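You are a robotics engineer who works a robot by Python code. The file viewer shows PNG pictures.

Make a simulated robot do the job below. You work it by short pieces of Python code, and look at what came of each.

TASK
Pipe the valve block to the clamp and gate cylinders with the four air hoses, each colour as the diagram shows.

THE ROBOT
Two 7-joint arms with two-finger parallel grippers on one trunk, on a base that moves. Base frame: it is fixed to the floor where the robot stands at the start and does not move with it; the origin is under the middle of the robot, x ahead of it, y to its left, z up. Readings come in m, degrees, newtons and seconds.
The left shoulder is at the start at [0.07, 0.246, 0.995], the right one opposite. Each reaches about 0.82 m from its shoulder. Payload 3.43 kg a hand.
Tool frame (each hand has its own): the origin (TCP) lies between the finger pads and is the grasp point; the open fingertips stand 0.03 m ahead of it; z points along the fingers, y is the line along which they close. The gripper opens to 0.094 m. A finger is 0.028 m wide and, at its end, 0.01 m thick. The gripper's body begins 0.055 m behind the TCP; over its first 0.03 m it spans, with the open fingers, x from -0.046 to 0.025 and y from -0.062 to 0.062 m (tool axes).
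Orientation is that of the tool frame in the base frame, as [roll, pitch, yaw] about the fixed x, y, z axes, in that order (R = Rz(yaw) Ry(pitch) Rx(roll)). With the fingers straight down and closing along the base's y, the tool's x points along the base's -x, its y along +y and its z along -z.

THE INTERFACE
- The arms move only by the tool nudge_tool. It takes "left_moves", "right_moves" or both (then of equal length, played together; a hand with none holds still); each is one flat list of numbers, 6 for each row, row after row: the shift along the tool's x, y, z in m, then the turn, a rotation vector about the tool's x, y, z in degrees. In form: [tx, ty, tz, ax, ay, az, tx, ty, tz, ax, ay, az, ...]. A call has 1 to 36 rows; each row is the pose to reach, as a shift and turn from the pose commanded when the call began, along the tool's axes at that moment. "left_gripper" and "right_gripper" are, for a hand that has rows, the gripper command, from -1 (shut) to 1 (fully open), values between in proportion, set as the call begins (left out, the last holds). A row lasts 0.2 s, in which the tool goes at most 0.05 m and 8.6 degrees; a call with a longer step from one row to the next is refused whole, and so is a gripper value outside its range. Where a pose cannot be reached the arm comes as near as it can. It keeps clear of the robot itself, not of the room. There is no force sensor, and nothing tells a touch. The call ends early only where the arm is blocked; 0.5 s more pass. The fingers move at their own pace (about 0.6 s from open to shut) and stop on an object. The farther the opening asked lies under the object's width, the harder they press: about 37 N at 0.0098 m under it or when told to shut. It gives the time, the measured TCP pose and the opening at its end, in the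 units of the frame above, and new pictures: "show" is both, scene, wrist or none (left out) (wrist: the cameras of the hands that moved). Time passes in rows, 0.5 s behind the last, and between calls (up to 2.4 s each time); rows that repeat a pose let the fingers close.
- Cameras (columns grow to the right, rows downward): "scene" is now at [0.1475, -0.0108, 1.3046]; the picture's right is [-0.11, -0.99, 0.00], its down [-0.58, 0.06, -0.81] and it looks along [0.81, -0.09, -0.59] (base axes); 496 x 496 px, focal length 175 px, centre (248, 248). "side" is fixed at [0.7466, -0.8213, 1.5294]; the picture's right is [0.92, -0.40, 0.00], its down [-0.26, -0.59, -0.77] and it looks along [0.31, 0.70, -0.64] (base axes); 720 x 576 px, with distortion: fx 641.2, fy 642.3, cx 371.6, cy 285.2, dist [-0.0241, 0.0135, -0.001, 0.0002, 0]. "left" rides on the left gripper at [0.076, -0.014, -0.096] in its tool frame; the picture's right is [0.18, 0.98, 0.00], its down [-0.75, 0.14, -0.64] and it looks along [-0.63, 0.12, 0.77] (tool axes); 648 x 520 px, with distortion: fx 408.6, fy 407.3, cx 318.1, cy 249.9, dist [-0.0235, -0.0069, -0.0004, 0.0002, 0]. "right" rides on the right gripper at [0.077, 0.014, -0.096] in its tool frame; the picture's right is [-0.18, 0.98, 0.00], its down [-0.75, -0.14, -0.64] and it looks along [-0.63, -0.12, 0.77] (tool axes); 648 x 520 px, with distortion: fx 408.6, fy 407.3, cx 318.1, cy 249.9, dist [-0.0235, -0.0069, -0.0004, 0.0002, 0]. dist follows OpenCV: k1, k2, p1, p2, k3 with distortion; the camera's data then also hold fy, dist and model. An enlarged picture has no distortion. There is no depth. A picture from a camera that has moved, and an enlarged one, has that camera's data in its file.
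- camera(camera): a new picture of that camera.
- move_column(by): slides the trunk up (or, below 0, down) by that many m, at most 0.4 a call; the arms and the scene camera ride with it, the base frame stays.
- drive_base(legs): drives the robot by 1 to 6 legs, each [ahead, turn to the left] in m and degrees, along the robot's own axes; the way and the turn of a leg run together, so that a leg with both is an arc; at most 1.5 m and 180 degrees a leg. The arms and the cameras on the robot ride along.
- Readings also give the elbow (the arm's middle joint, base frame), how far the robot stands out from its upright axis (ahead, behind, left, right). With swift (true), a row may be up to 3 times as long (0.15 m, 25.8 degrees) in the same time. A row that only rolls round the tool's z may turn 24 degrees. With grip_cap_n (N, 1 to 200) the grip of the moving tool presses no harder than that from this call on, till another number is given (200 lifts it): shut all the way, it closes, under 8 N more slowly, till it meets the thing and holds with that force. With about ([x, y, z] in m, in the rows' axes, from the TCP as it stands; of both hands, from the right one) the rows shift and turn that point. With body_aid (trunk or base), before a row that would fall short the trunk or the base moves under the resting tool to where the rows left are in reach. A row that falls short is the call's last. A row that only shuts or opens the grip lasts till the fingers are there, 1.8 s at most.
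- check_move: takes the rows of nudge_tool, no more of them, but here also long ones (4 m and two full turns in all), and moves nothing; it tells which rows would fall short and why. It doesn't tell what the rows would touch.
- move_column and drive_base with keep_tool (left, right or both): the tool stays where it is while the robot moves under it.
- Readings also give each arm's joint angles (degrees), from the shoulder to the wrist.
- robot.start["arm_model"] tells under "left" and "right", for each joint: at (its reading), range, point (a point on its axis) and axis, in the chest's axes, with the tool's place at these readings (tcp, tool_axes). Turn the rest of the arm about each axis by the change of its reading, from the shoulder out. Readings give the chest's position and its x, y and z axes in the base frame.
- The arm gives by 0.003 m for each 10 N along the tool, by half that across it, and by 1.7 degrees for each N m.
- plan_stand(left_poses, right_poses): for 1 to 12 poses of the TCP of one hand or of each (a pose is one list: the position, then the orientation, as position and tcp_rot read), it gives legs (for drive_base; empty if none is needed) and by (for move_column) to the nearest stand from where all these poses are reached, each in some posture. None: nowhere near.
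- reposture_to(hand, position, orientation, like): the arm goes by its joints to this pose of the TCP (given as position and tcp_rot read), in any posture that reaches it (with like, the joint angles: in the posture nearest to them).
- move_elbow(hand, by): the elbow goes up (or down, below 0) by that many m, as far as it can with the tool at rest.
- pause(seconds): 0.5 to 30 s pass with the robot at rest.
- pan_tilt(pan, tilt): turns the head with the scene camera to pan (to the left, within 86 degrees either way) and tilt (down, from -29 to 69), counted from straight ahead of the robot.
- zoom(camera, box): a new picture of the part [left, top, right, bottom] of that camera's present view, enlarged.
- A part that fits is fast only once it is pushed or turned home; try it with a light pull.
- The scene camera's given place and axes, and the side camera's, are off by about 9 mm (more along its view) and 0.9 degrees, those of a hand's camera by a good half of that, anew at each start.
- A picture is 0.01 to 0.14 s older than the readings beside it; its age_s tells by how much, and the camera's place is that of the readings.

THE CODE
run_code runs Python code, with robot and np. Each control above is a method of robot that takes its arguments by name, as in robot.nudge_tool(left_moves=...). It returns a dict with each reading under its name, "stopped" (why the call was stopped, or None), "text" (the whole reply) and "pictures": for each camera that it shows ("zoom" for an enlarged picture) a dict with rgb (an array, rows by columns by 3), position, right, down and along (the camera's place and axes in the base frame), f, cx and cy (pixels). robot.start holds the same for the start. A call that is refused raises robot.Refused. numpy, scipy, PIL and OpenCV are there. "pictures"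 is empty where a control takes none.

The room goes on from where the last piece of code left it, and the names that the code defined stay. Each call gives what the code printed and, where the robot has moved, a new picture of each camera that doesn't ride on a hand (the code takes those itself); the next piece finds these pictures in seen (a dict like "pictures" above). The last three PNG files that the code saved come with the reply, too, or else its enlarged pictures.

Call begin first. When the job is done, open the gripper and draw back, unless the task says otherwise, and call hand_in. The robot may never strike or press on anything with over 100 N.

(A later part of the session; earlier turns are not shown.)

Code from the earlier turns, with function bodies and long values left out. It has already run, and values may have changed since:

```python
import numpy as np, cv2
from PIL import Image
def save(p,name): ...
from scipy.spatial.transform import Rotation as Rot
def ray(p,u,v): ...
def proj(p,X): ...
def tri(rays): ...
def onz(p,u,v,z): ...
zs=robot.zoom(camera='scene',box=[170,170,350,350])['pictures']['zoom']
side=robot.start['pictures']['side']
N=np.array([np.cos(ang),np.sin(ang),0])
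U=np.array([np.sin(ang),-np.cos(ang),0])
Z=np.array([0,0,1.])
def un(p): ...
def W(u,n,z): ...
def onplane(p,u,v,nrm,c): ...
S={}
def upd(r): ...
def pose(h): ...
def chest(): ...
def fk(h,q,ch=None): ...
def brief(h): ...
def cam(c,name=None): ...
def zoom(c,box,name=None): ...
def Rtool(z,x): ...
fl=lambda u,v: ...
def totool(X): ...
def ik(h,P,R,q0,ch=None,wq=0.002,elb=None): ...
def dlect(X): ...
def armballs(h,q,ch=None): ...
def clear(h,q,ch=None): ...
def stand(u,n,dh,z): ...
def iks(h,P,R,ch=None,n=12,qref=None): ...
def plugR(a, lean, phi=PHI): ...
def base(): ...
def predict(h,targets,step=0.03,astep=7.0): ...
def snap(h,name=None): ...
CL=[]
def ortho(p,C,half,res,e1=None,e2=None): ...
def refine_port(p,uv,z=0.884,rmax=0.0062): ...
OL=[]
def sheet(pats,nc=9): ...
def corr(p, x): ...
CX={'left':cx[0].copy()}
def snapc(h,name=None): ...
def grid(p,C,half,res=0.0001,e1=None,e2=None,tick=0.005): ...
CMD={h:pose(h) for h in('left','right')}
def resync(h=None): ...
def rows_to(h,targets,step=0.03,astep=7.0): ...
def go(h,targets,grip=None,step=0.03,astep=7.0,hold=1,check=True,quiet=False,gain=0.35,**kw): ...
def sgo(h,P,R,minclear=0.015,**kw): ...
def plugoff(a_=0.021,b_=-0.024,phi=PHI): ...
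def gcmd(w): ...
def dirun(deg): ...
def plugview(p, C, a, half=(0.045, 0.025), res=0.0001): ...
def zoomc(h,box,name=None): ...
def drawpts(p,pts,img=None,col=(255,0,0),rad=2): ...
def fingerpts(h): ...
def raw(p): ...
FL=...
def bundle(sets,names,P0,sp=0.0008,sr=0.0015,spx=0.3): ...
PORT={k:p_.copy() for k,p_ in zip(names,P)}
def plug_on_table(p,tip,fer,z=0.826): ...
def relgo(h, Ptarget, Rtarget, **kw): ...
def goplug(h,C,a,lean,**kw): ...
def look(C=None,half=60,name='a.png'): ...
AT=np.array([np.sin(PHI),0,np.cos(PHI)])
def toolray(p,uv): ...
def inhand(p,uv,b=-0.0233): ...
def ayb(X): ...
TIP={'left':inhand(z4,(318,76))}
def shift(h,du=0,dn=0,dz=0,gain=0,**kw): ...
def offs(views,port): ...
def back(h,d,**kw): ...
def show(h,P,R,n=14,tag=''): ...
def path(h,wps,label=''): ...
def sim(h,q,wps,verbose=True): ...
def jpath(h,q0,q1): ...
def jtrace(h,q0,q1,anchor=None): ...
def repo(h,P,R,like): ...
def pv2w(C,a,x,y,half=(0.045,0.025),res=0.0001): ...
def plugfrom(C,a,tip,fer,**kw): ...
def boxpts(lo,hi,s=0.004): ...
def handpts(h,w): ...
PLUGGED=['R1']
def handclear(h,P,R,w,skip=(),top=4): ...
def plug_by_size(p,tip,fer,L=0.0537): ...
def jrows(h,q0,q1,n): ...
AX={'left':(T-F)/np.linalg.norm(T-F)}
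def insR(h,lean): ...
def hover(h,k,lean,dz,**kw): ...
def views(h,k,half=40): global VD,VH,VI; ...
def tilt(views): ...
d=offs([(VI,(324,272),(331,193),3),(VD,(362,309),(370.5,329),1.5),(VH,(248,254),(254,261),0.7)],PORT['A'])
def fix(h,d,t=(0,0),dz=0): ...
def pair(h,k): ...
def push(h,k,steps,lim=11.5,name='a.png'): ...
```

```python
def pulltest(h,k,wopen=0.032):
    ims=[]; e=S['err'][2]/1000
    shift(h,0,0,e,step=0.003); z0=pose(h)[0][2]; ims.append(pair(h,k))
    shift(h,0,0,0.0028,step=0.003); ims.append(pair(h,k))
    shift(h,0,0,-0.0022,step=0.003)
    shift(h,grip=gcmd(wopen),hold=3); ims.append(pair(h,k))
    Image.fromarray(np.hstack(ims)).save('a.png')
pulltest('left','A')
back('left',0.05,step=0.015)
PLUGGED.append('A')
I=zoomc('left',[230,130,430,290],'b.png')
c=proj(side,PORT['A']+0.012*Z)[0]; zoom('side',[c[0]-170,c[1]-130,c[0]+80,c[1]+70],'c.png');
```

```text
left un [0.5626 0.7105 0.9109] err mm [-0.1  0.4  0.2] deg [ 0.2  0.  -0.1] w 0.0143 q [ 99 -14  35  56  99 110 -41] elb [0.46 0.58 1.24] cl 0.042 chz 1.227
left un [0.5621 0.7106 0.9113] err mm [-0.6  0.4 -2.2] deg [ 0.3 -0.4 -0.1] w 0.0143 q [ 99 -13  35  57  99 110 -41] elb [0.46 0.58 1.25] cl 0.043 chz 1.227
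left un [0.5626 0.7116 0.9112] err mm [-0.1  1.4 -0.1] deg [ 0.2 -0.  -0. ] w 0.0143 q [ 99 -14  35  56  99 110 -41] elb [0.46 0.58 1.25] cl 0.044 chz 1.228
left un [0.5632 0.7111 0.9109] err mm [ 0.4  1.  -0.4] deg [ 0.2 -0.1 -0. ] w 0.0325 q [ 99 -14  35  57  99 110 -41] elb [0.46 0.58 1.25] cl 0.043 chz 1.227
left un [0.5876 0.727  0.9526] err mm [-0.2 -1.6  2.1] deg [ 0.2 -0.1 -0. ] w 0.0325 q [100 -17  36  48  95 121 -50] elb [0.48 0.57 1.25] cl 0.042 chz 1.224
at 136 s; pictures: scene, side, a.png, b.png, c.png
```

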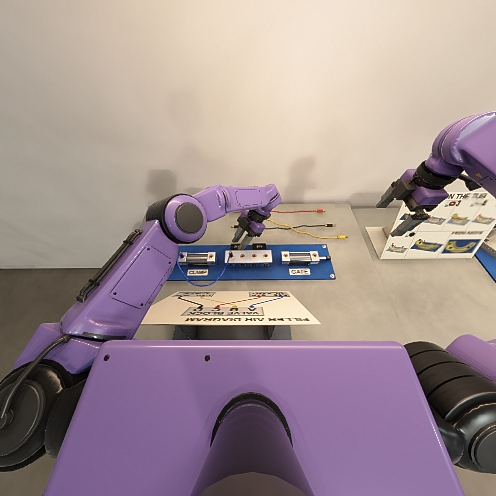

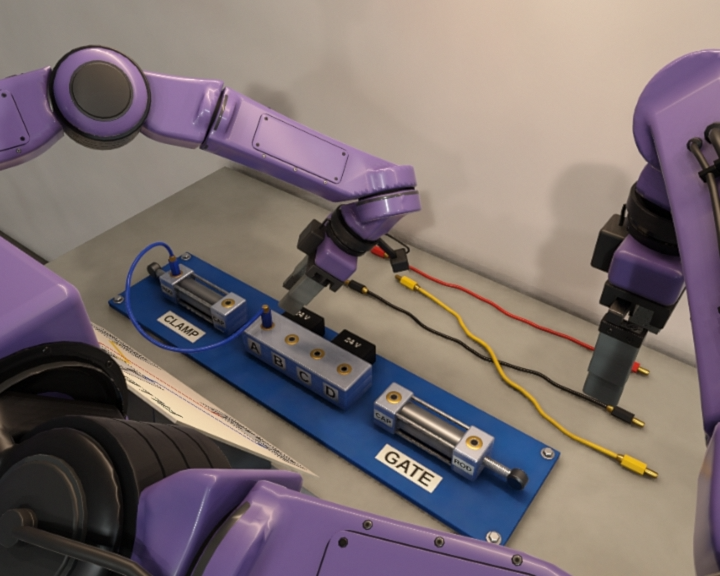

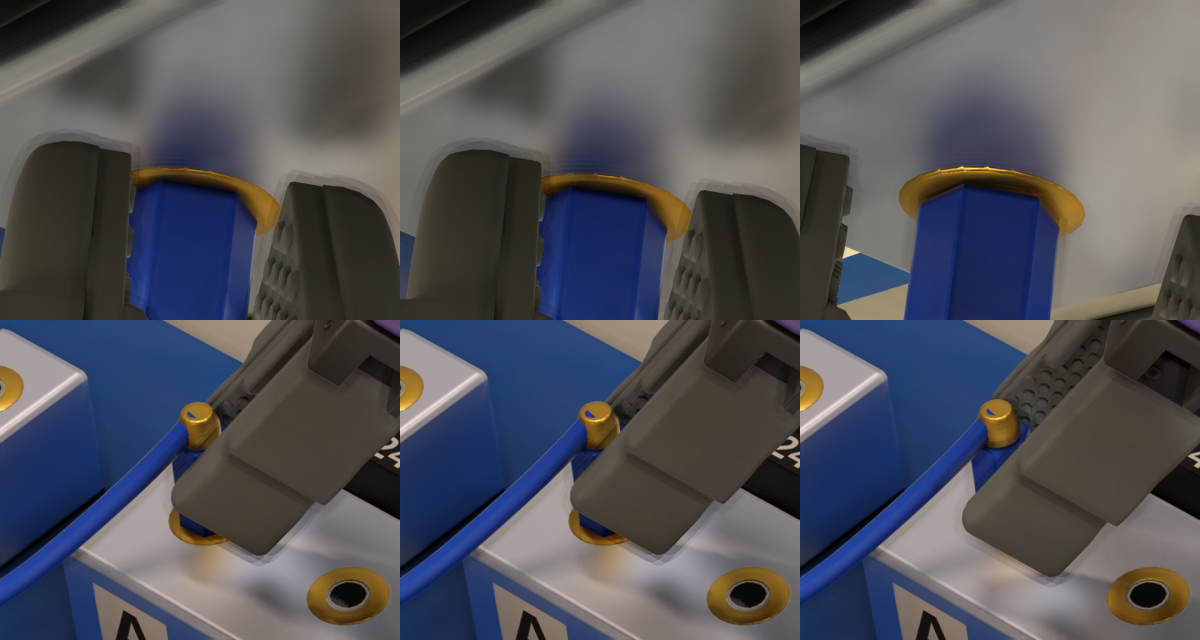

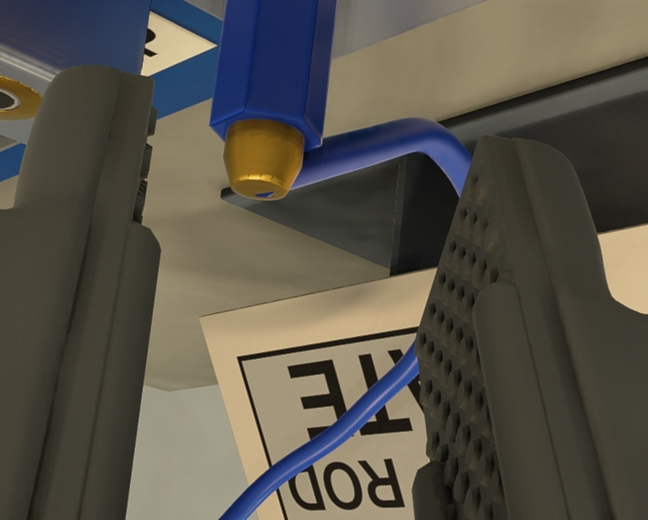

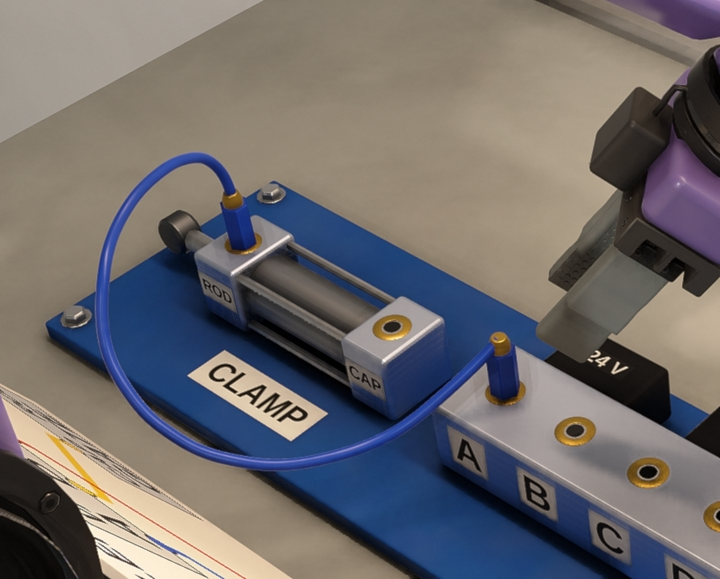

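```python
shift('left',-0.02,-0.02,0.12,gain=0.3)
print('support back',un(onz(zs,319,322,0.825)),un(onz(zs,275,355,0.822)))
Rl=plugR(-Z,dirun(150)); Pl=W(0.30,0.72,1.12)
ql,e=ik('left',Pl,Rl,[105,60,65,90,-25,-100,-70]); print(ql.round(),e)
jpath('left',S['left_joint angles'],ql); jtrace('left',S['left_joint angles'],ql)
```

```text
left un [0.5699 0.7081 1.0711] err mm [ 2.2  0.2 -0.2] deg [ 0.1 -0.1 -0. ] w 0.0325 q [120  -9  42  67  97 127 -52] elb [0.44 0.56 1.35] cl 0.068 chz 1.224
support back [0.4419 0.389  0.825 ] [0.3625 0.385  0.822 ]
[ 113.   63.   65.   81.    1. -120.  -61.] 6.390591872914918e-06
  jpath lect 0.063 minz 1.028 maxn 1.029
  plug [0.55  0.695 1.049] a [ 0.04  0.01 -1.  ] lean [0.82 0.57 0.03] cl 0.068 d 0.000
  plug [0.512 0.834 1.039] a [ 0.24  0.29 -0.93] lean [0.96 0.1  0.28] cl 0.068 d 0.000
  plug [0.51  0.951 1.076] a [ 0.47  0.42 -0.77] lean [ 0.85 -0.44  0.28] cl 0.067 d 0.000
  plug [0.53  1.016 1.142] a [ 0.67  0.39 -0.63] lean [ 0.55 -0.84  0.06] cl 0.066 d 0.000
  plug [0.552 1.015 1.207] a [ 0.78  0.26 -0.57] lean [ 0.11 -0.95 -0.28] cl 0.065 d 0.000
  plug [0.557 0.958 1.239] a [ 0.77  0.09 -0.63] lean [-0.35 -0.77 -0.54] cl 0.064 d 0.000
  plug [0.526 0.87  1.222] a [ 0.62 -0.03 -0.78] lean [-0.73 -0.36 -0.57] cl 0.063 d 0.000
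  plug [0.448 0.781 1.165] a [ 0.35 -0.06 -0.93] lean [-0.93  0.1  -0.36] cl 0.064 d 0.000
  plug [0.321 0.708 1.099] a [ 0.  0. -1.] lean [-0.87  0.5   0.  ] cl 0.065 d 0.000
at 138 s; pictures: scene, side
```

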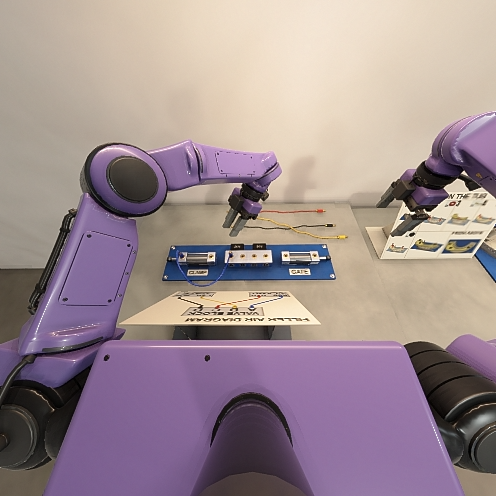

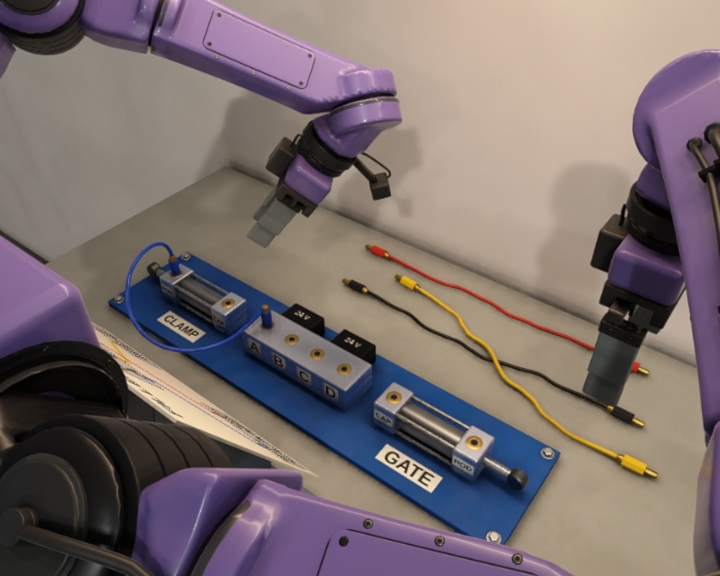

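```python
def insP(k,lean,dz=0.0):
    R=plugR(-Z,dirun(lean)); return (PORT[k]+(0.014+dz)*Z-R@plugoff(),R)
w1=(W(0.45,0.70,1.10),plugR(-Z,dirun(80))); w2=(Pl,plugR(-Z,dirun(135)))
sim('left',S['left_joint angles'],[w1,w2,insP('B',128,0.1),insP('B',128),insP('B',128,0.1),insP('D',128,0.1),insP('D',128),insP('D',128,0.1),insP('K1',135)])
sgo('left',*w1,gain=0.3); sgo('left',*w2,gain=0.3)
```

```text
cl 0.068 err 0.0000 [125.  16.  37.  77. 107. 128. -24.] elb [0.32 0.55 1.37]
  cl 0.071 err 0.0000 [133.  44.  27.  76. 119. 120.  10.] elb [0.19 0.48 1.35]
  cl 0.058 err 0.0000 [111.  17.  46.  76. 138.  87.  39.] elb [0.31 0.58 1.3 ]
  cl 0.039 err 0.0000 [ 98.  13.  44.  68. 138.  81.  36.] elb [0.33 0.59 1.24]
  cl 0.044 err 0.0000 [111.  17.  46.  76. 138.  87.  39.] elb [0.31 0.58 1.3 ]
  cl 0.053 err 0.0000 [106.   3.  50.  64. 141.  87.  44.] elb [0.39 0.59 1.28]
  cl 0.032 err 0.0000 [ 93.  -1.  47.  55. 140.  83.  41.] elb [0.4  0.59 1.22]
  cl 0.036 err 0.0000 [106.   3.  50.  64. 141.  87.  44.] elb [0.39 0.59 1.28]
  cl 0.047 err 0.0000 [103.  31.  37.  78. 136.  80.  30.] elb [0.24 0.56 1.26]
left un [0.4498 0.7031 1.1003] err mm [-0.2  3.1  0.3] deg [-0.2 -0.1  0. ] w 0.0325 q [125  15  36  76 108 128 -25] elb [0.32 0.55 1.37] cl 0.071 chz 1.224
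left un [0.3003 0.72   1.1201] err mm [0.3 0.  0.1] deg [-0.   0.   0.3] w 0.0325 q [133  43  25  76 120 119  10] elb [0.19 0.48 1.35] cl 0.073 chz 1.224
at 142 s; pictures: scene, side
```

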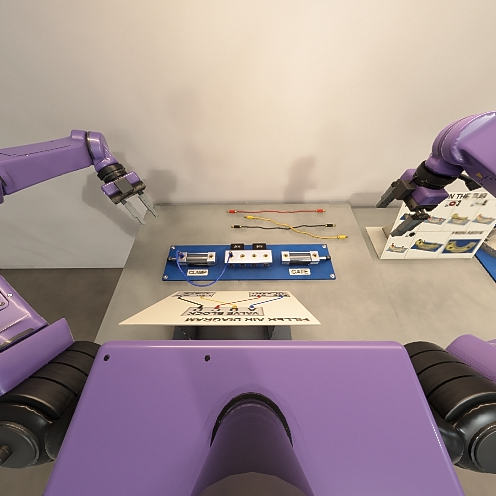

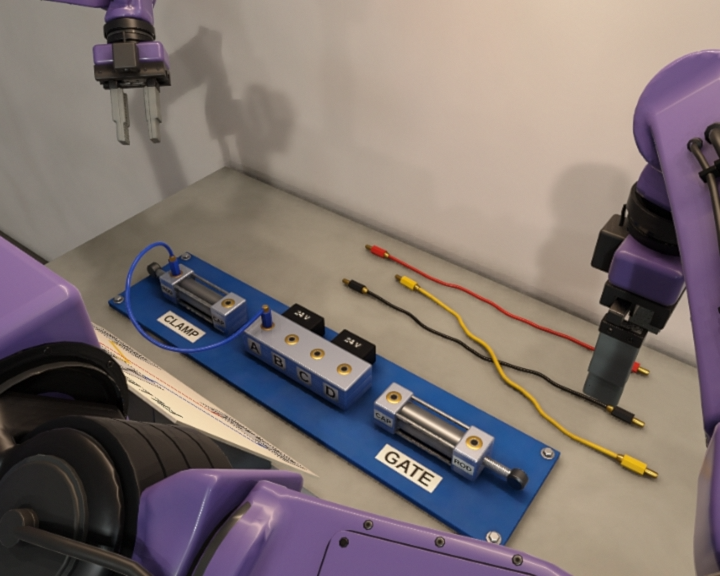

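```python
CR=[]
for P_,R_ in[(W(0.90,0.70,1.05),Rtool(-Z,U)),(W(0.79,0.70,1.0),Rtool(-Z,U)),(W(0.77,0.73,1.0),Rtool(-Z,N+U)),(W(0.74,0.75,0.99),Rtool(W(0,-0.35,-1),N)),(W(0.84,0.73,0.97),Rtool(W(0,-0.45,-1),N)),
             (W(0.91,0.70,0.98),Rtool(W(-0.5,0,-1),U)),(W(0.83,0.70,0.98),Rtool(W(0.6,0,-1),U)),(W(0.83,0.64,1.03),Rtool(W(0,0.2,-1),U-N)),(W(0.76,0.63,1.09),Rtool(W(0,0.2,-1),-N))]:
    sgo('right',P_,R_,gain=0.3); CR.append(snap('right'))
Image.fromarray(np.vstack([np.hstack([c['rgb'] for c in CR[i:i+3]]) for i in(0,3,6)])).save('a.png')
```

```text
right un [0.9002 0.6992 1.0504] err mm [ 0.2 -0.8  0.4] deg [-0.1  0.2  0. ] w 0.0942 q [118  63  61 112 -50 -98 -15] elb [1.12 0.44 1.28] cl 0.104 chz 1.224
right un [0.7882 0.7011 0.9984] err mm [-1.8  1.1 -1.6] deg [-0.1  0.2  0. ] w 0.0942 q [109  45  63 110 -56 -86  -4] elb [1.05 0.52 1.29] cl 0.105 chz 1.224
right un [0.771  0.7305 1.    ] err mm [1.  0.5 0. ] deg [ 0.1 -0.1  0.1] w 0.0942 q [102  41  71 102 -56 -92 -48] elb [1.04 0.54 1.26] cl 0.102 chz 1.220
right un [0.7402 0.7488 0.9901] err mm [ 0.2 -1.2  0.1] deg [ 0.2 -0.2  0.2] w 0.0942 q [  93   26   77   76  -33 -113  -95] elb [0.97 0.57 1.23] cl 0.091 chz 1.220
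right un [0.8402 0.7311 0.9703] err mm [0.2 1.1 0.3] deg [ 0.  0. -0.] w 0.0942 q [  91   40   76   82  -32 -117 -101] elb [1.03 0.54 1.22] cl 0.099 chz 1.220
right un [0.9114 0.6978 0.9802] err mm [ 1.4 -2.2  0.2] deg [-0.  -0.1 -0.3] w 0.0942 q [ 99  75  69 107 -45 -77 -45] elb [1.14 0.4  1.23] cl 0.101 chz 1.218
right un [0.8294 0.6995 0.9793] err mm [-0.6 -0.5 -0.7] deg [-0.1  0.2 -0.1] w 0.0942 q [ 109   31   56  105  -54 -112   16] elb [1.   0.55 1.29] cl 0.101 chz 1.220
right un [0.8289 0.6396 1.0312] err mm [-1.1 -0.4  1.2] deg [-0.  -0.1  0.2] w 0.0942 q [120  63  58 134 -68 -88  48] elb [1.12 0.44 1.29] cl 0.101 chz 1.219
right un [0.7599 0.6293 1.0915] err mm [-0.1 -0.7  1.5] deg [ 0.2 -0.1 -0. ] w 0.0942 q [131  48  61 131 -54 -86 102] elb [1.07 0.47 1.35] cl 0.103 chz 1.221
at 162 s; pictures: scene, side, a.png
```

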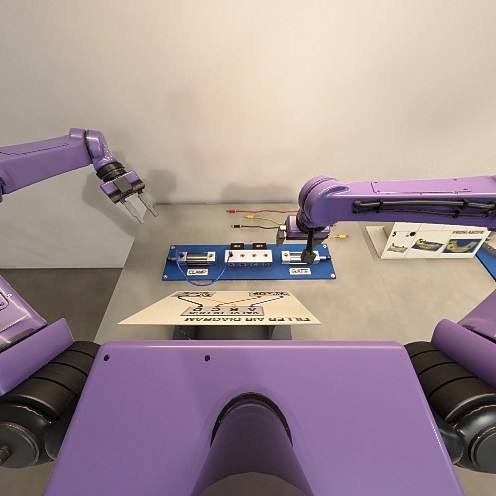

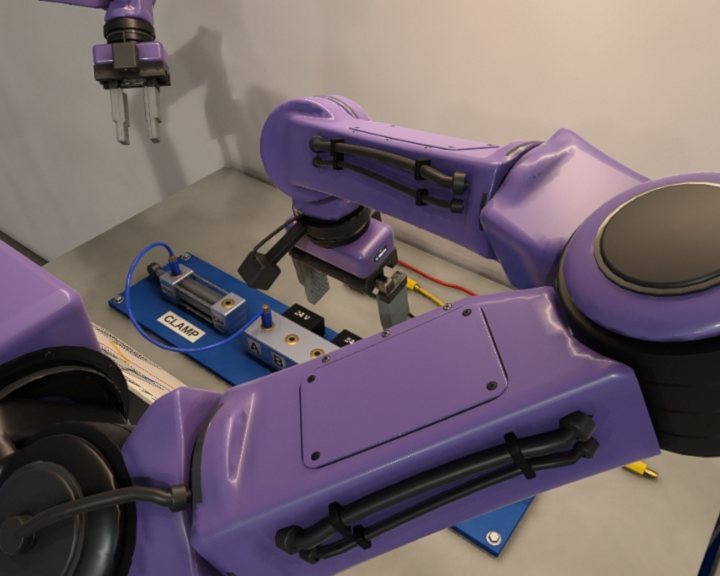

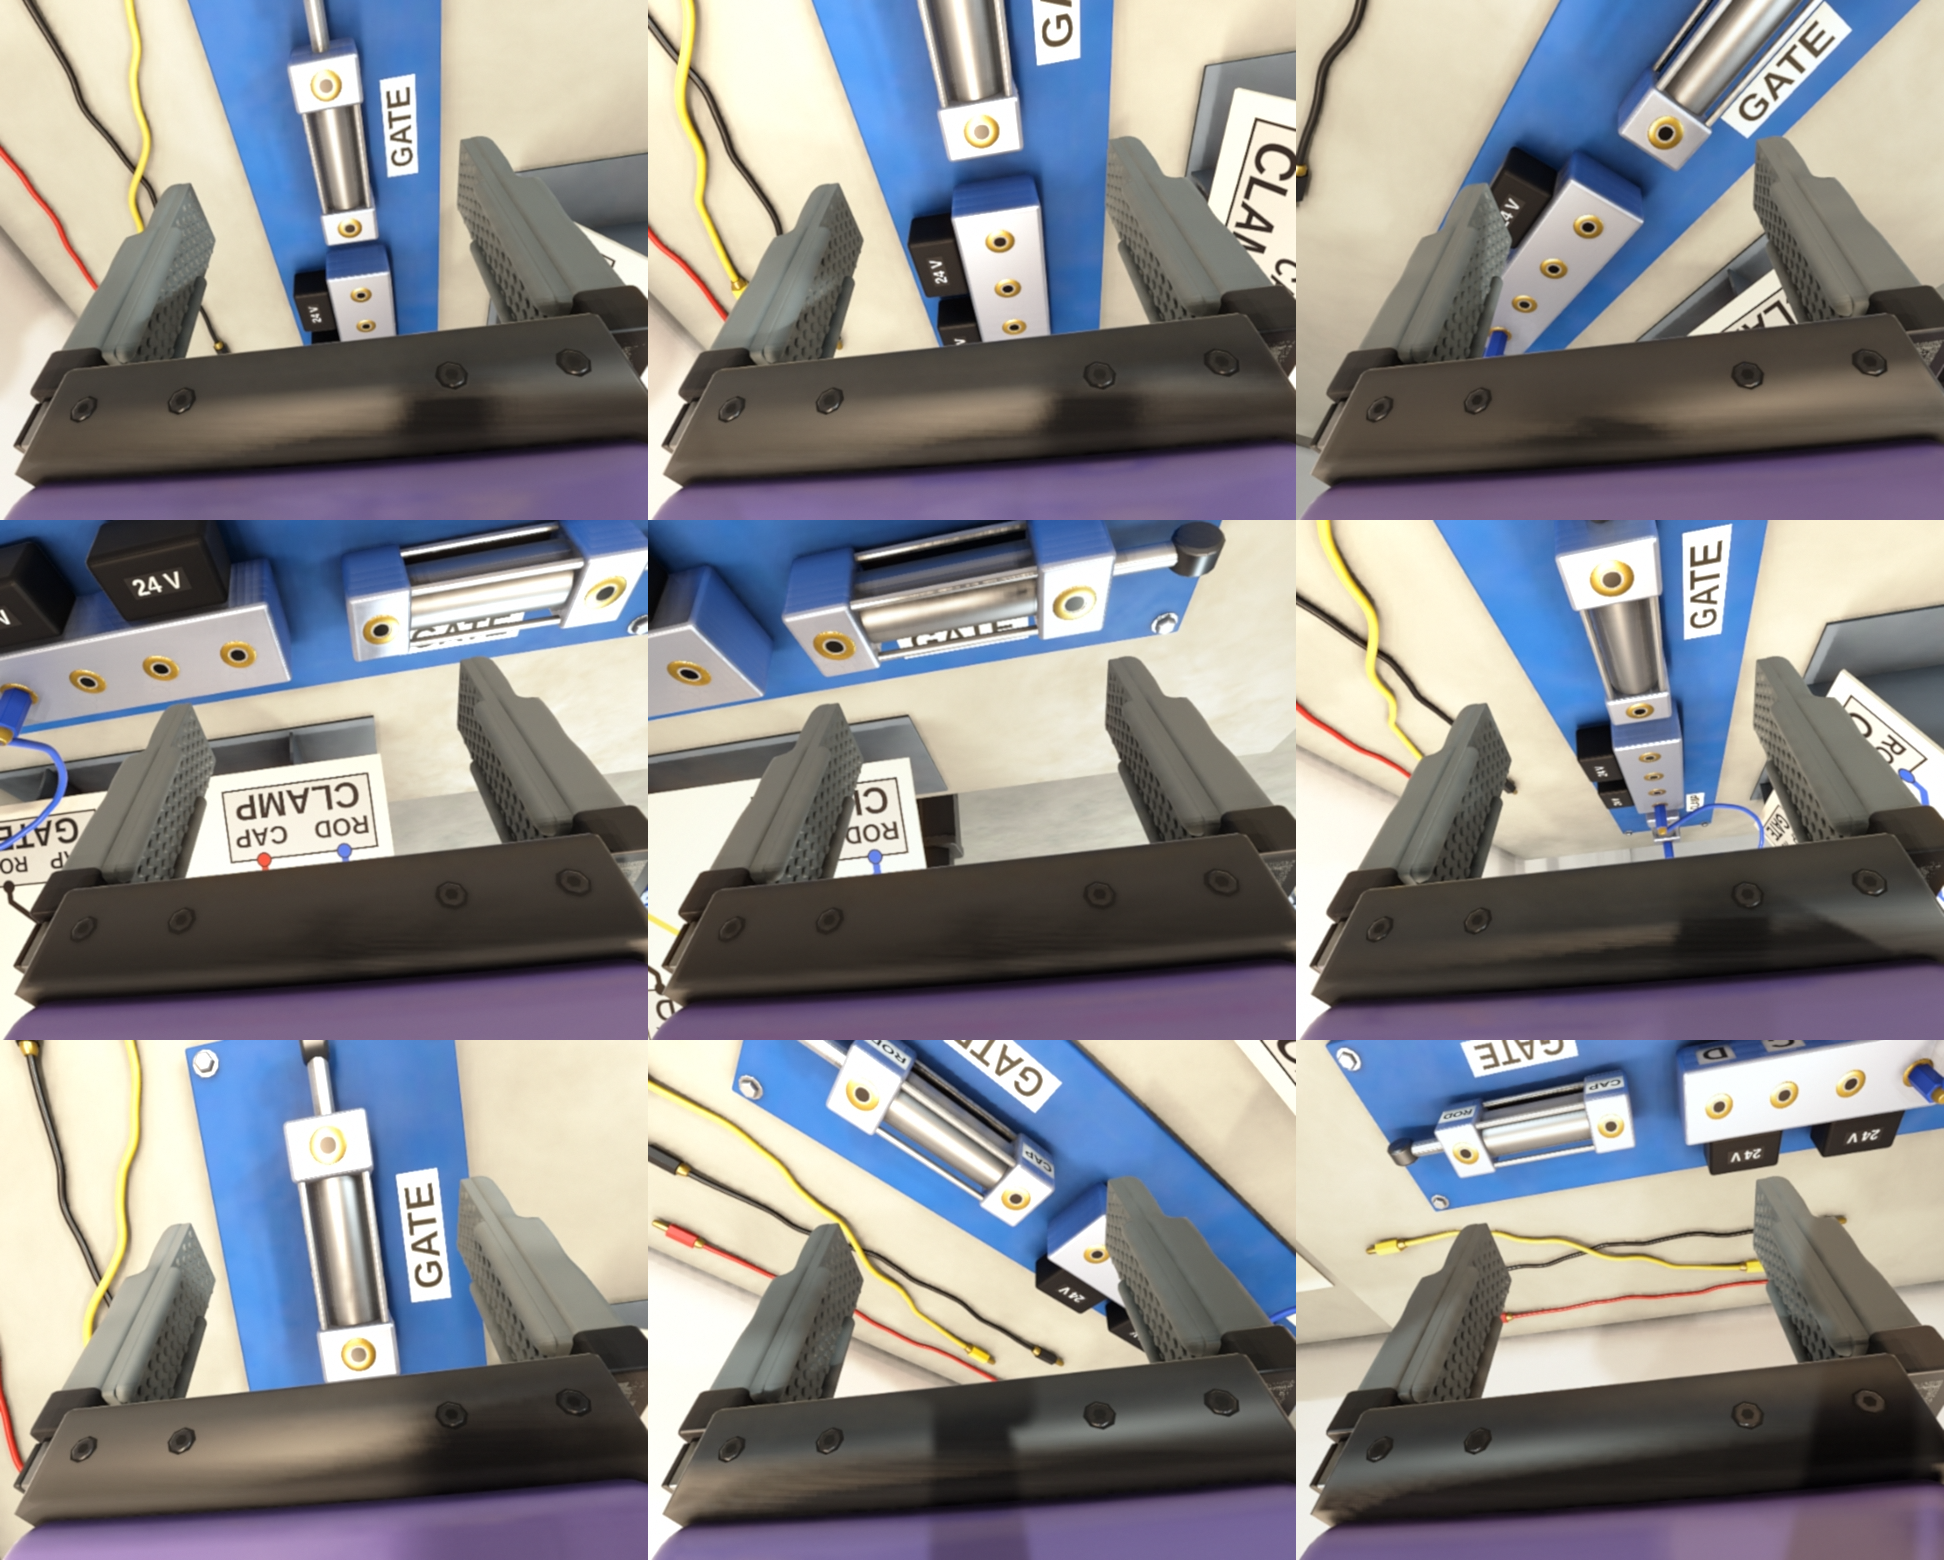

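```python
g={0:dict(R2=(326,85),K2=(350,228),D=(361,295),C=(366,326)),1:dict(K2=(981,131),D=(1000,241),C=(1008,288),B=(1014,327)),2:dict(K2=(1665,133),D=(1588,227),C=(1552,269),B=(1523,304)),
3:dict(B=(87,681),C=(160,668),D=(239,655),K2=(381,631),R2=(605,592)),4:dict(D=(689,673),K2=(833,646),R2=(1075,603)),5:dict(R2=(1611,579),K2=(1640,711),D=(1650,757)),
6:dict(R2=(327,1145),K2=(358,1354)),7:dict(R2=(862,1095),K2=(1016,1198)),8:dict(R2=(1465,1154),K2=(1611,1126),D=(1718,1106),C=(1784,1095),B=(1850,1083))}
OR=[];pats=[]
for i,d_ in g.items():
    for k,(x,y) in d_.items():
        q,pat=refine_port(CR[i],(x-648*(i%3),y-520*(i//3)),z=0.876); OR.append((i,k,q)); pats.append(pat)
Image.fromarray(sheet(pats)).save('b.png')
FR=[(CR[0],(0.014,-0.0941/2-0.0007,0.03),(190,184),1.0),(CR[0],(0.014,0.0941/2+0.0007,0.03),(461,140),1.0),(CR[0],(-0.014,-0.0941/2-0.0007,0.03),(215,242),2.5)]
names=['R1','K1','A','B','C','D','K2','R2']; PORT['R2']=W(0.892,0.70,0.875)
cx2,P2,dv2=bundle([(CL,OL,FL),(CR,OR,FR)],names,np.array([PORT[k] for k in names]))
CX['right']=cx2[1].copy()
for k in('B','C','D','K2','R2'): PORT[k]=P2[names.index(k)].copy()
CRc=[corr(c,CX['right']) for c in CR]
print(un(onz(CRc[8],1366-1296,1250-1040,0.827)),un(onz(CRc[8],1408-1296,1242-1040,0.827)))
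sgo('right',W(0.90,0.74,1.06),Rtool(W(0.3,0,-1),U),gain=0.3)
Cy=W(1.055,0.828,0.827); ay=dirun(0); Rp=plugR(ay,Z); Pp=Cy-Rp@plugoff()
path('right',[(Pp+0.06*Z,Rp),(Pp,Rp)])
sgo('right',Pp+0.06*Z,Rp,grip=gcmd(0.036),gain=0.3)
Y1=snapc('right','c.png'); Image.fromarray(plugview(Y1,Cy,ay)).save('a.png')
```

```text
finger [-4.7715 -2.0903]
finger [-1.2006 -2.6053]
finger [-5.6816  0.549 ]
finger [0.4356 0.9116]
finger [0.1161 0.4507]
finger [0.6268 4.0236]
finger [-0.5618 -0.8742]
finger [ 0.4851 -0.3909]
finger [0.4604 0.3667]
px rms 0.09689980391554813 dv rms [0.001  0.0005 0.0007 0.0006 0.0008 0.0006]
cam [[-0.0026 -0.0031  0.0044  0.0035  0.0019 -0.0026]
 [-0.0039 -0.0034 -0.0047 -0.008   0.0058 -0.0077]] sd [0.0003 0.0003 0.0004 0.0019 0.0014 0.0012 0.0004 0.0004 0.0005 0.0019 0.0016 0.0013]
R1 [0.3403 0.6956 0.8752]
K1 [0.4601 0.6963 0.8749]
A [0.5431 0.6969 0.8749]
B [0.591  0.6971 0.8749]
C [0.639  0.6973 0.8748]
D [0.6871 0.6976 0.8748]
K2 [0.7703 0.6979 0.8748]
R2 [0.8906 0.6983 0.8749]
[1.0858 0.8223 0.827 ] [1.0301 0.8205 0.827 ]
right un [0.8995 0.7409 1.0596] err mm [-0.5  0.9 -0.4] deg [-0.1 -0.1 -0. ] w 0.0942 q [ 112   50   67  102  -51 -115   -3] elb [1.07 0.5  1.29] cl 0.103 chz 1.223
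 cl 0.085 err 0.0000 [  80.   27.   56.   54.  -87. -100.  -17.]
right un [1.0337 0.8283 0.9097] err mm [-0.3  0.3 -1.3] deg [-0.3  0.2  0.1] w 0.0361 q [  90   32   55   65  -81 -108  -14] elb [1.   0.56 1.2 ] cl 0.091 chz 1.215
at 167 s; pictures: scene, side, b.png, c.png, a.png
```

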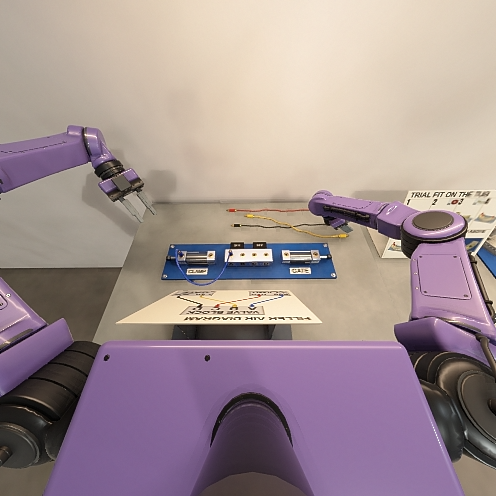

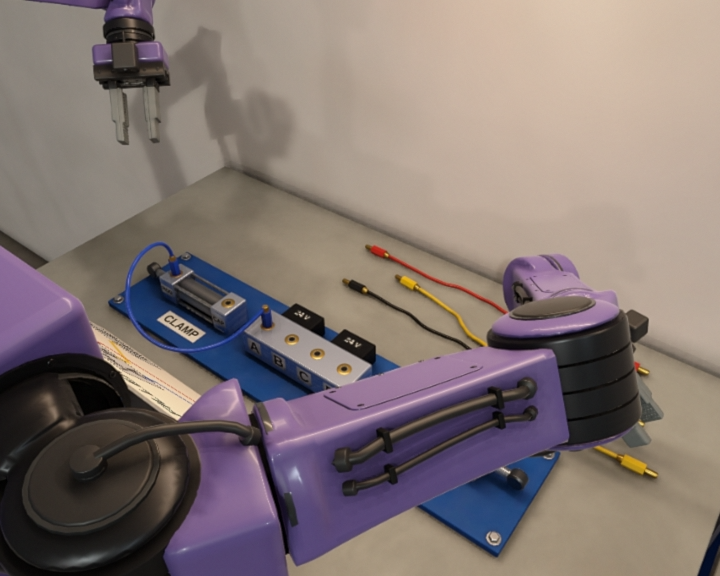

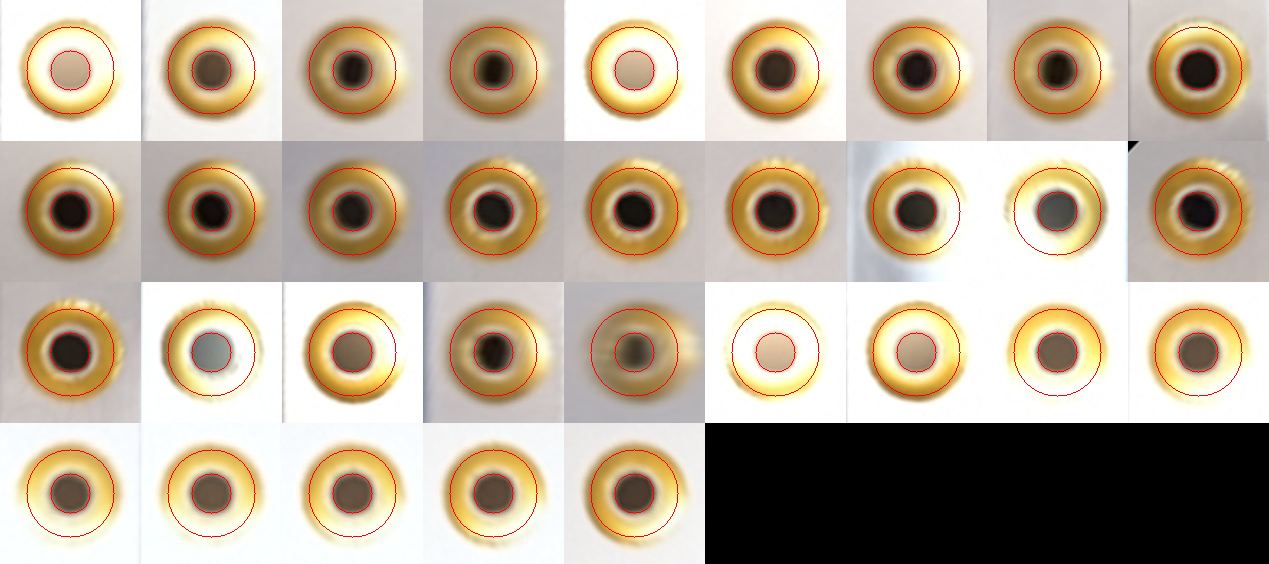

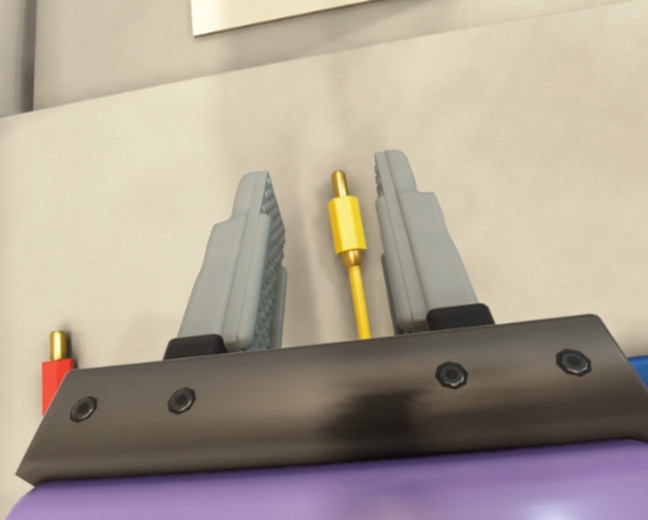

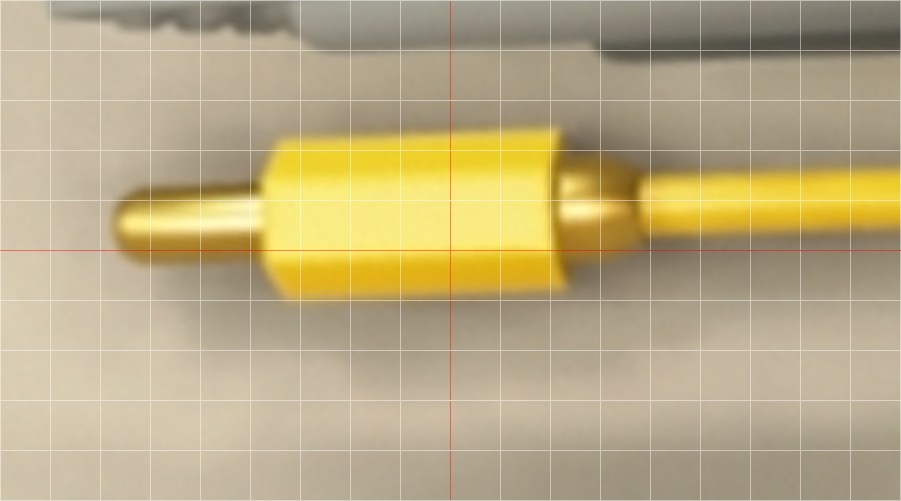

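```python
Cy2,ay2=plugfrom(Cy,ay,(112,226),(642,205))
Rp=plugR(ay2,Z); Pp=Cy2-Rp@plugoff(0.0215,-0.0235)
relgo('right',Pp+0.010*Z,Rp,step=0.015,gain=0.15)
y2=zoomc('right',[210,90,450,282],'a.png')
Y2=snapc('right'); Image.fromarray(plugview(y2,Cy2,ay2)).save('b.png'); print(un(CMD['right'][0]))
```

```text
plug [1.0577 0.8244 0.827 ] dir 2.3 len 0.0530
right un [1.0363 0.8248 0.8619] err mm [-0.1  1.4  0.5] deg [-0.2  0.1 -0.3] w 0.0361 q [  85   30   53   62  -86 -100  -16] elb [0.99 0.56 1.17] cl 0.087 chz 1.215
[1.0364 0.8235 0.8615]
at 169 s; pictures: scene, side, a.png, b.png
```

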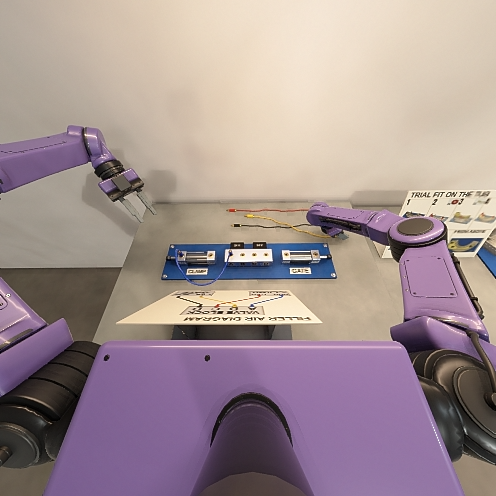

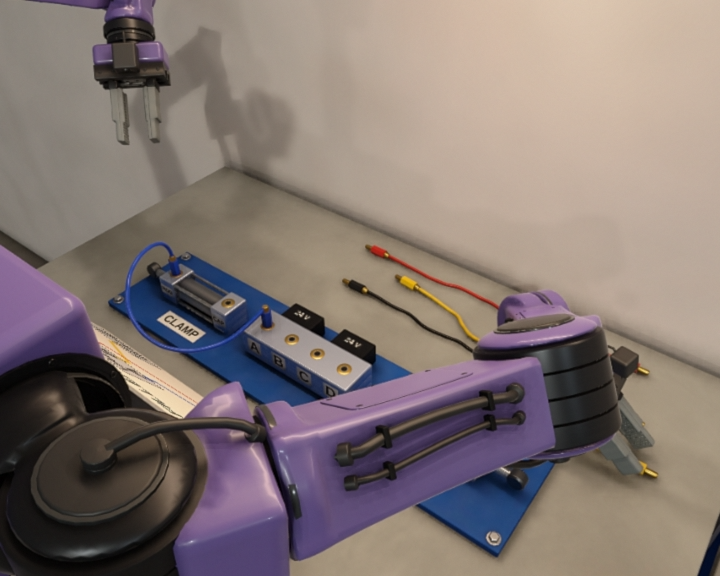

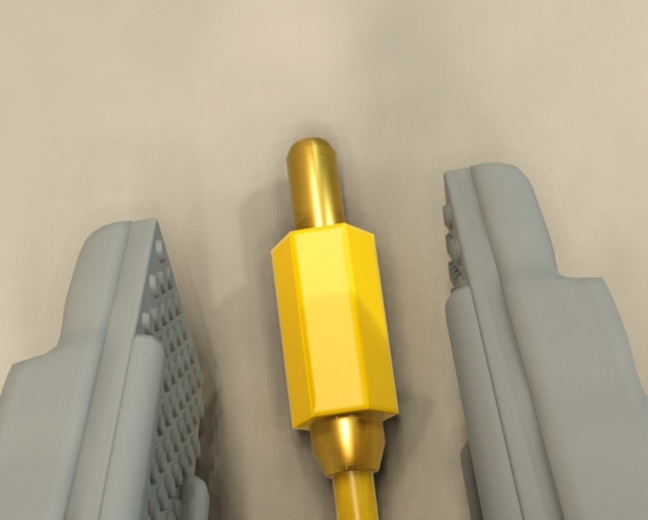

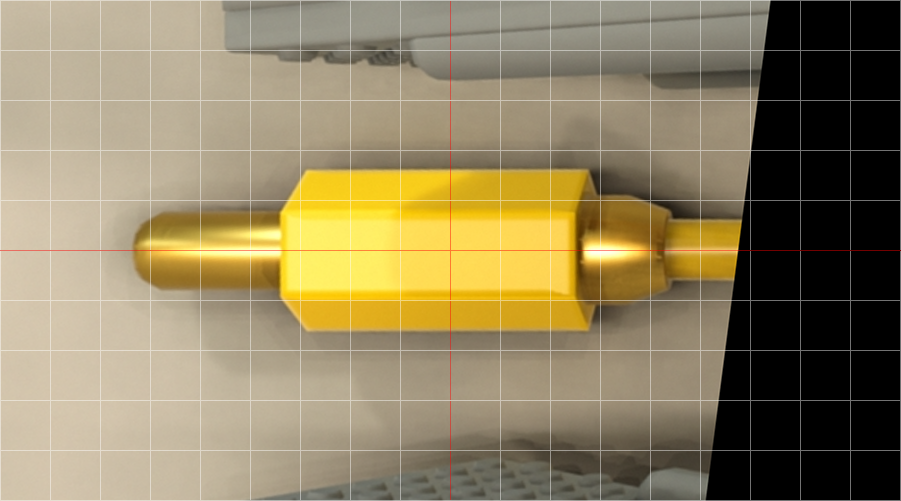

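```python
pc,Rc=CMD['right']; shift('right',0,0.0003,0.8503-pc[2],step=0.006)
shift('right',grip=-1,hold=5)
y3=zoomc('right',[210,90,450,282],'a.png'); zpick=pose('right')[0][2]
shift('right',-0.005,0,0.04,step=0.015)
y4=zoomc('right',[210,90,450,282],'b.png')
```

```text
right un [1.0375 0.8252 0.8504] err mm [1.1 1.4 0.1] deg [-0.2  0.1 -0.3] w 0.0361 q [ 84  29  52  59 -86 -99 -17] elb [0.99 0.56 1.17] cl 0.085 chz 1.215
right un [1.0375 0.8251 0.8503] err mm [1.1 1.3 0. ] deg [-0.   0.1  0.3] w 0.0145 q [  83   30   55   60  -88 -100  -17] elb [0.99 0.57 1.17] cl 0.084 chz 1.216
right un [1.0305 0.8247 0.8911] err mm [-0.8  0.9  0.8] deg [-0.   0.1  0.3] w 0.0145 q [  89   32   54   67  -85 -104  -14] elb [1.   0.56 1.19] cl 0.090 chz 1.216
at 172 s; pictures: scene, side, a.png, b.png
```

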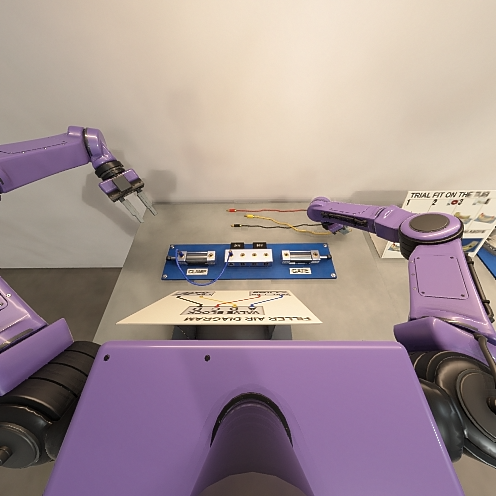

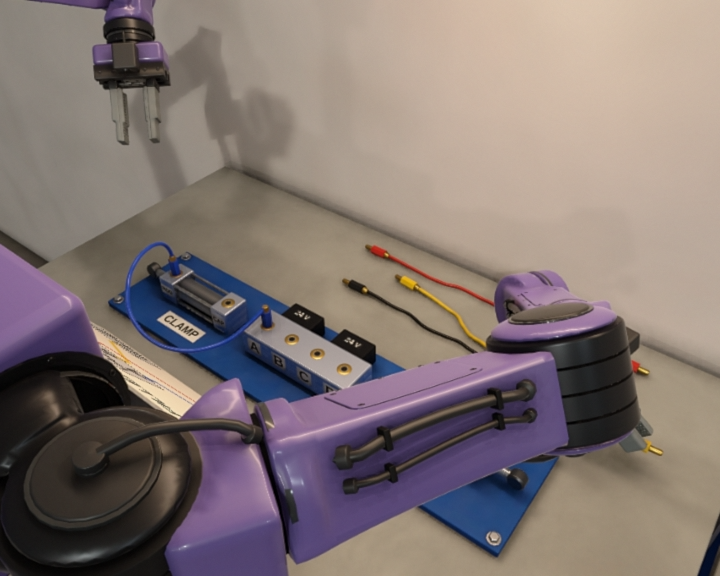

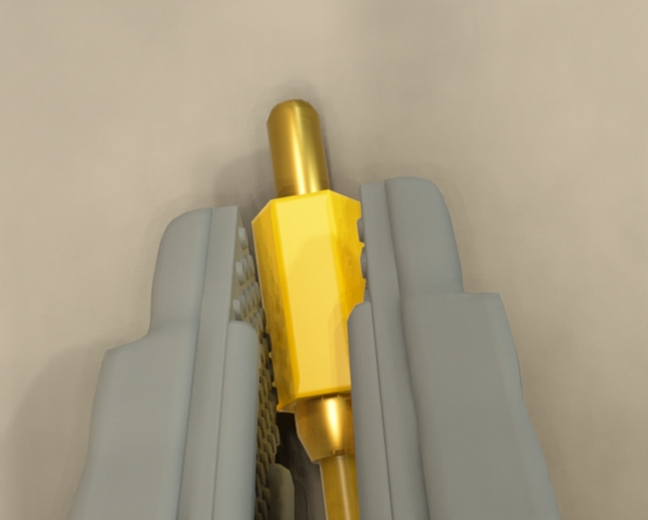

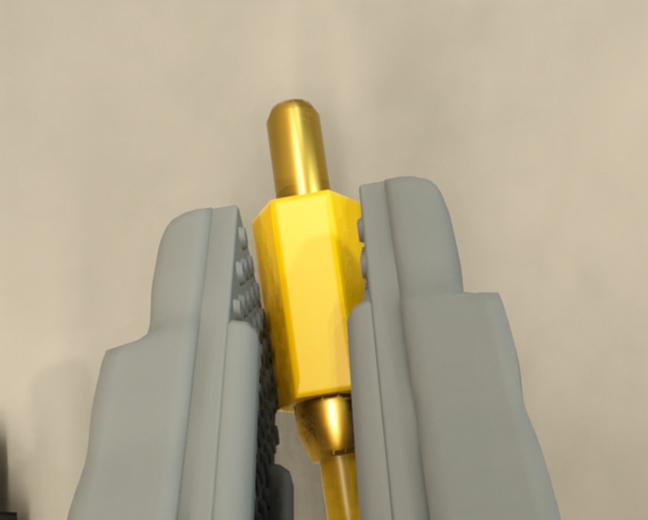

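```python
T=inhand(y4,(293,100)); F=inhand(y4,(337,459)); print(ayb(T),ayb(F))
TIP['right']=T; AX['right']=(T-F)/np.linalg.norm(T-F)
def PP(u,n,z,yaw,pitch=0):
    a=dirun(yaw)*np.cos(np.radians(pitch))-Z*np.sin(np.radians(pitch)); R=plugR(a,Z*np.cos(np.radians(pitch))+dirun(yaw)*np.sin(np.radians(pitch))); return (W(u,n,z)-R@plugoff(),R)
wl=[PP(0.98,0.83,1.05,20),PP(0.86,0.85,1.17,55),PP(0.73,0.88,1.24,90),PP(0.66,0.90,1.30,100),PP(0.65,0.89,1.38,100),PP(0.60,0.77,1.43,105)]
sim('right',S['right_joint angles'],wl);
```

```text
[ 0.0521  0.001  -0.0233] [-0.0013  0.001  -0.0233]
  cl 0.092 err 0.0000 [ 112.   40.   58.   93.  -77. -120.  -19.] elb [1.03 0.53 1.29]
  cl 0.099 err 0.0000 [ 118.   41.   73.  103.  -83. -111.  -50.] elb [1.04 0.52 1.32]
  cl 0.099 err 0.0000 [115.  35.  87.  95. -86. -90. -89.] elb [1.01 0.53 1.32]
  cl 0.097 err 0.0000 [ 116.   22.   93.   78.  -81.  -87. -105.] elb [0.95 0.55 1.34]
  cl 0.098 err 0.0000 [ 122.   15.   97.   65.  -73.  -94. -109.] elb [0.91 0.54 1.37]
  cl 0.099 err 0.0000 [ 132.   16.  100.   78.  -60. -104.  -96.] elb [0.92 0.51 1.41]
at 172 s; pictures: none, as the robot has not moved
```

```python
for w in wl[:3]: sgo('right',*w,gain=0.3,step=0.025)
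for w in wl[3:5]: sgo('right',*w,gain=0.3,step=0.012)
cam('side','a.png')
sgo('right',*wl[5],gain=0.3,step=0.01)
ims=[]
for i in range(3):
    ims.append(cam('side')['rgb'][100:400,200:500]); upd(robot.pause(seconds=0.6))
Image.fromarray(np.hstack(ims)).save('b.png')
```

```text
right un [0.961  0.824  1.0736] err mm [ 0.7  1.1 -0.4] deg [0.1 0.  0.2] w 0.0145 q [ 111   40   59   94  -77 -121  -18] elb [1.04 0.53 1.29] cl 0.099 chz 1.216
right un [0.8483 0.8297 1.1945] err mm [ 0.4 -3.1  0.5] deg [ 0.2 -0.2  0.3] w 0.0145 q [ 119   41   73  104  -83 -111  -50] elb [1.04 0.51 1.32] cl 0.099 chz 1.214
right un [0.7299 0.8597 1.2649] err mm [-0.1  0.7  0.9] deg [0.1 0.3 0. ] w 0.0145 q [115  34  87  95 -86 -90 -89] elb [1.01 0.54 1.32] cl 0.099 chz 1.214
right un [0.662  0.8798 1.3245] err mm [-1.7  0.5  0.5] deg [-0.2  0.2 -0.1] w 0.0144 q [ 116   22   94   78  -80  -88 -105] elb [0.95 0.55 1.34] cl 0.096 chz 1.214
right un [0.6545 0.8696 1.4031] err mm [ 0.9  0.3 -0.9] deg [ 0.1 -0.4 -0.1] w 0.0144 q [ 122   15   96   65  -73  -94 -109] elb [0.92 0.54 1.37] cl 0.097 chz 1.214
right un [0.6046 0.7512 1.4513] err mm [-0.9  1.5 -2.7] deg [-0.1 -0.3 -0.3] w 0.0144 q [ 133   16   99   77  -59 -104  -96] elb [0.92 0.51 1.41] cl 0.098 chz 1.215
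at 188 s; pictures: scene, side, a.png, b.png
```

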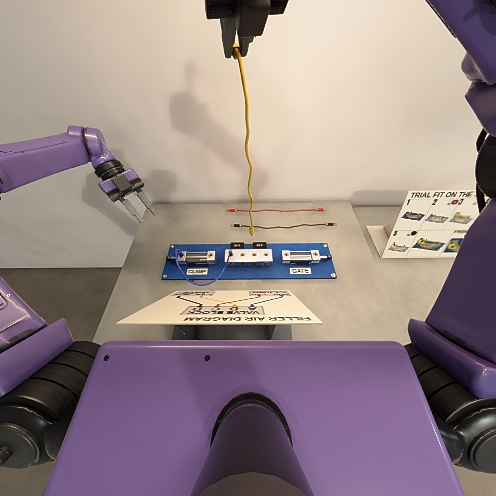

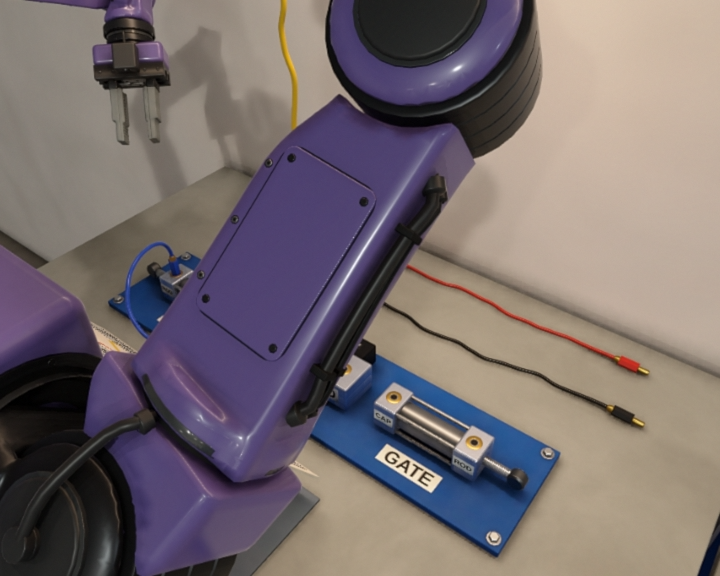

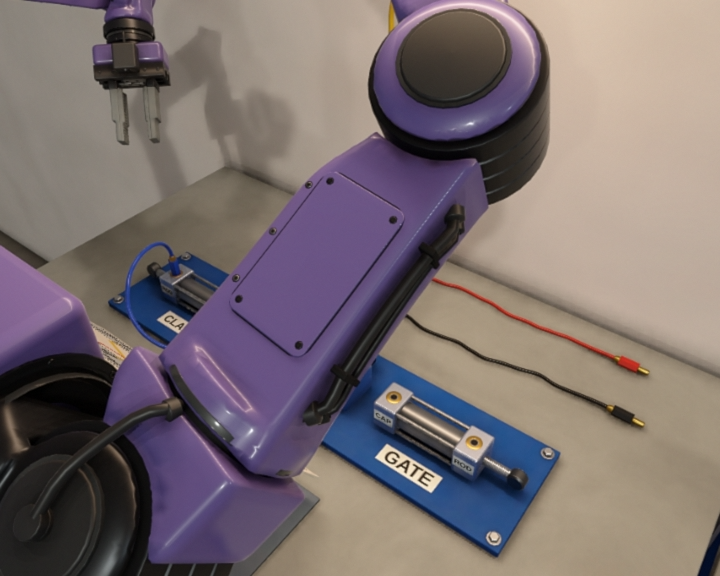

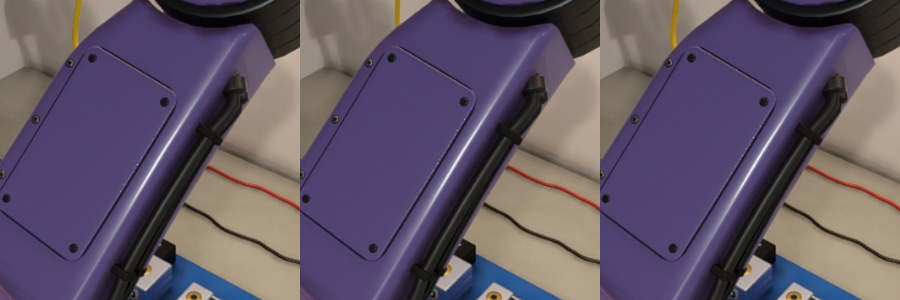

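```python
r=upd(robot.move_elbow(hand='right',by=-0.17)); brief('right')
Ch=W(0.605,0.755,0.975); Ll=dirun(165); Rl=plugR(-Z,Ll)
sgo('left',Ch+0.08*Ll-Rl@plugoff(),Rl,grip=gcmd(0.07),gain=0.3)
upd(robot.pause(seconds=10))
ims=[]
for i in range(4):
    ims.append(snapc('left')['rgb'][40:340,170:470]); upd(robot.pause(seconds=0.5))
Image.fromarray(np.hstack(ims)).save('b.png')
```

```text
right un [0.6042 0.7505 1.4525] z [-0.193  0.739 -0.645] x [-0.166  0.624  0.764] w 0.0144 q [102.5, -3.2, 144.0, 77.9, -76.6, -151.1, -79.2] elb [0.835 0.577 1.305] stopped None
left un [0.5059 0.782  0.9959] err mm [ 1.3  0.1 -0.1] deg [-0.3 -0.2 -0.2] w 0.0704 q [110  33  47  80 141  68  68] elb [0.24 0.55 1.28] cl 0.048 chz 1.215
at 207 s; pictures: scene, side, b.png
```

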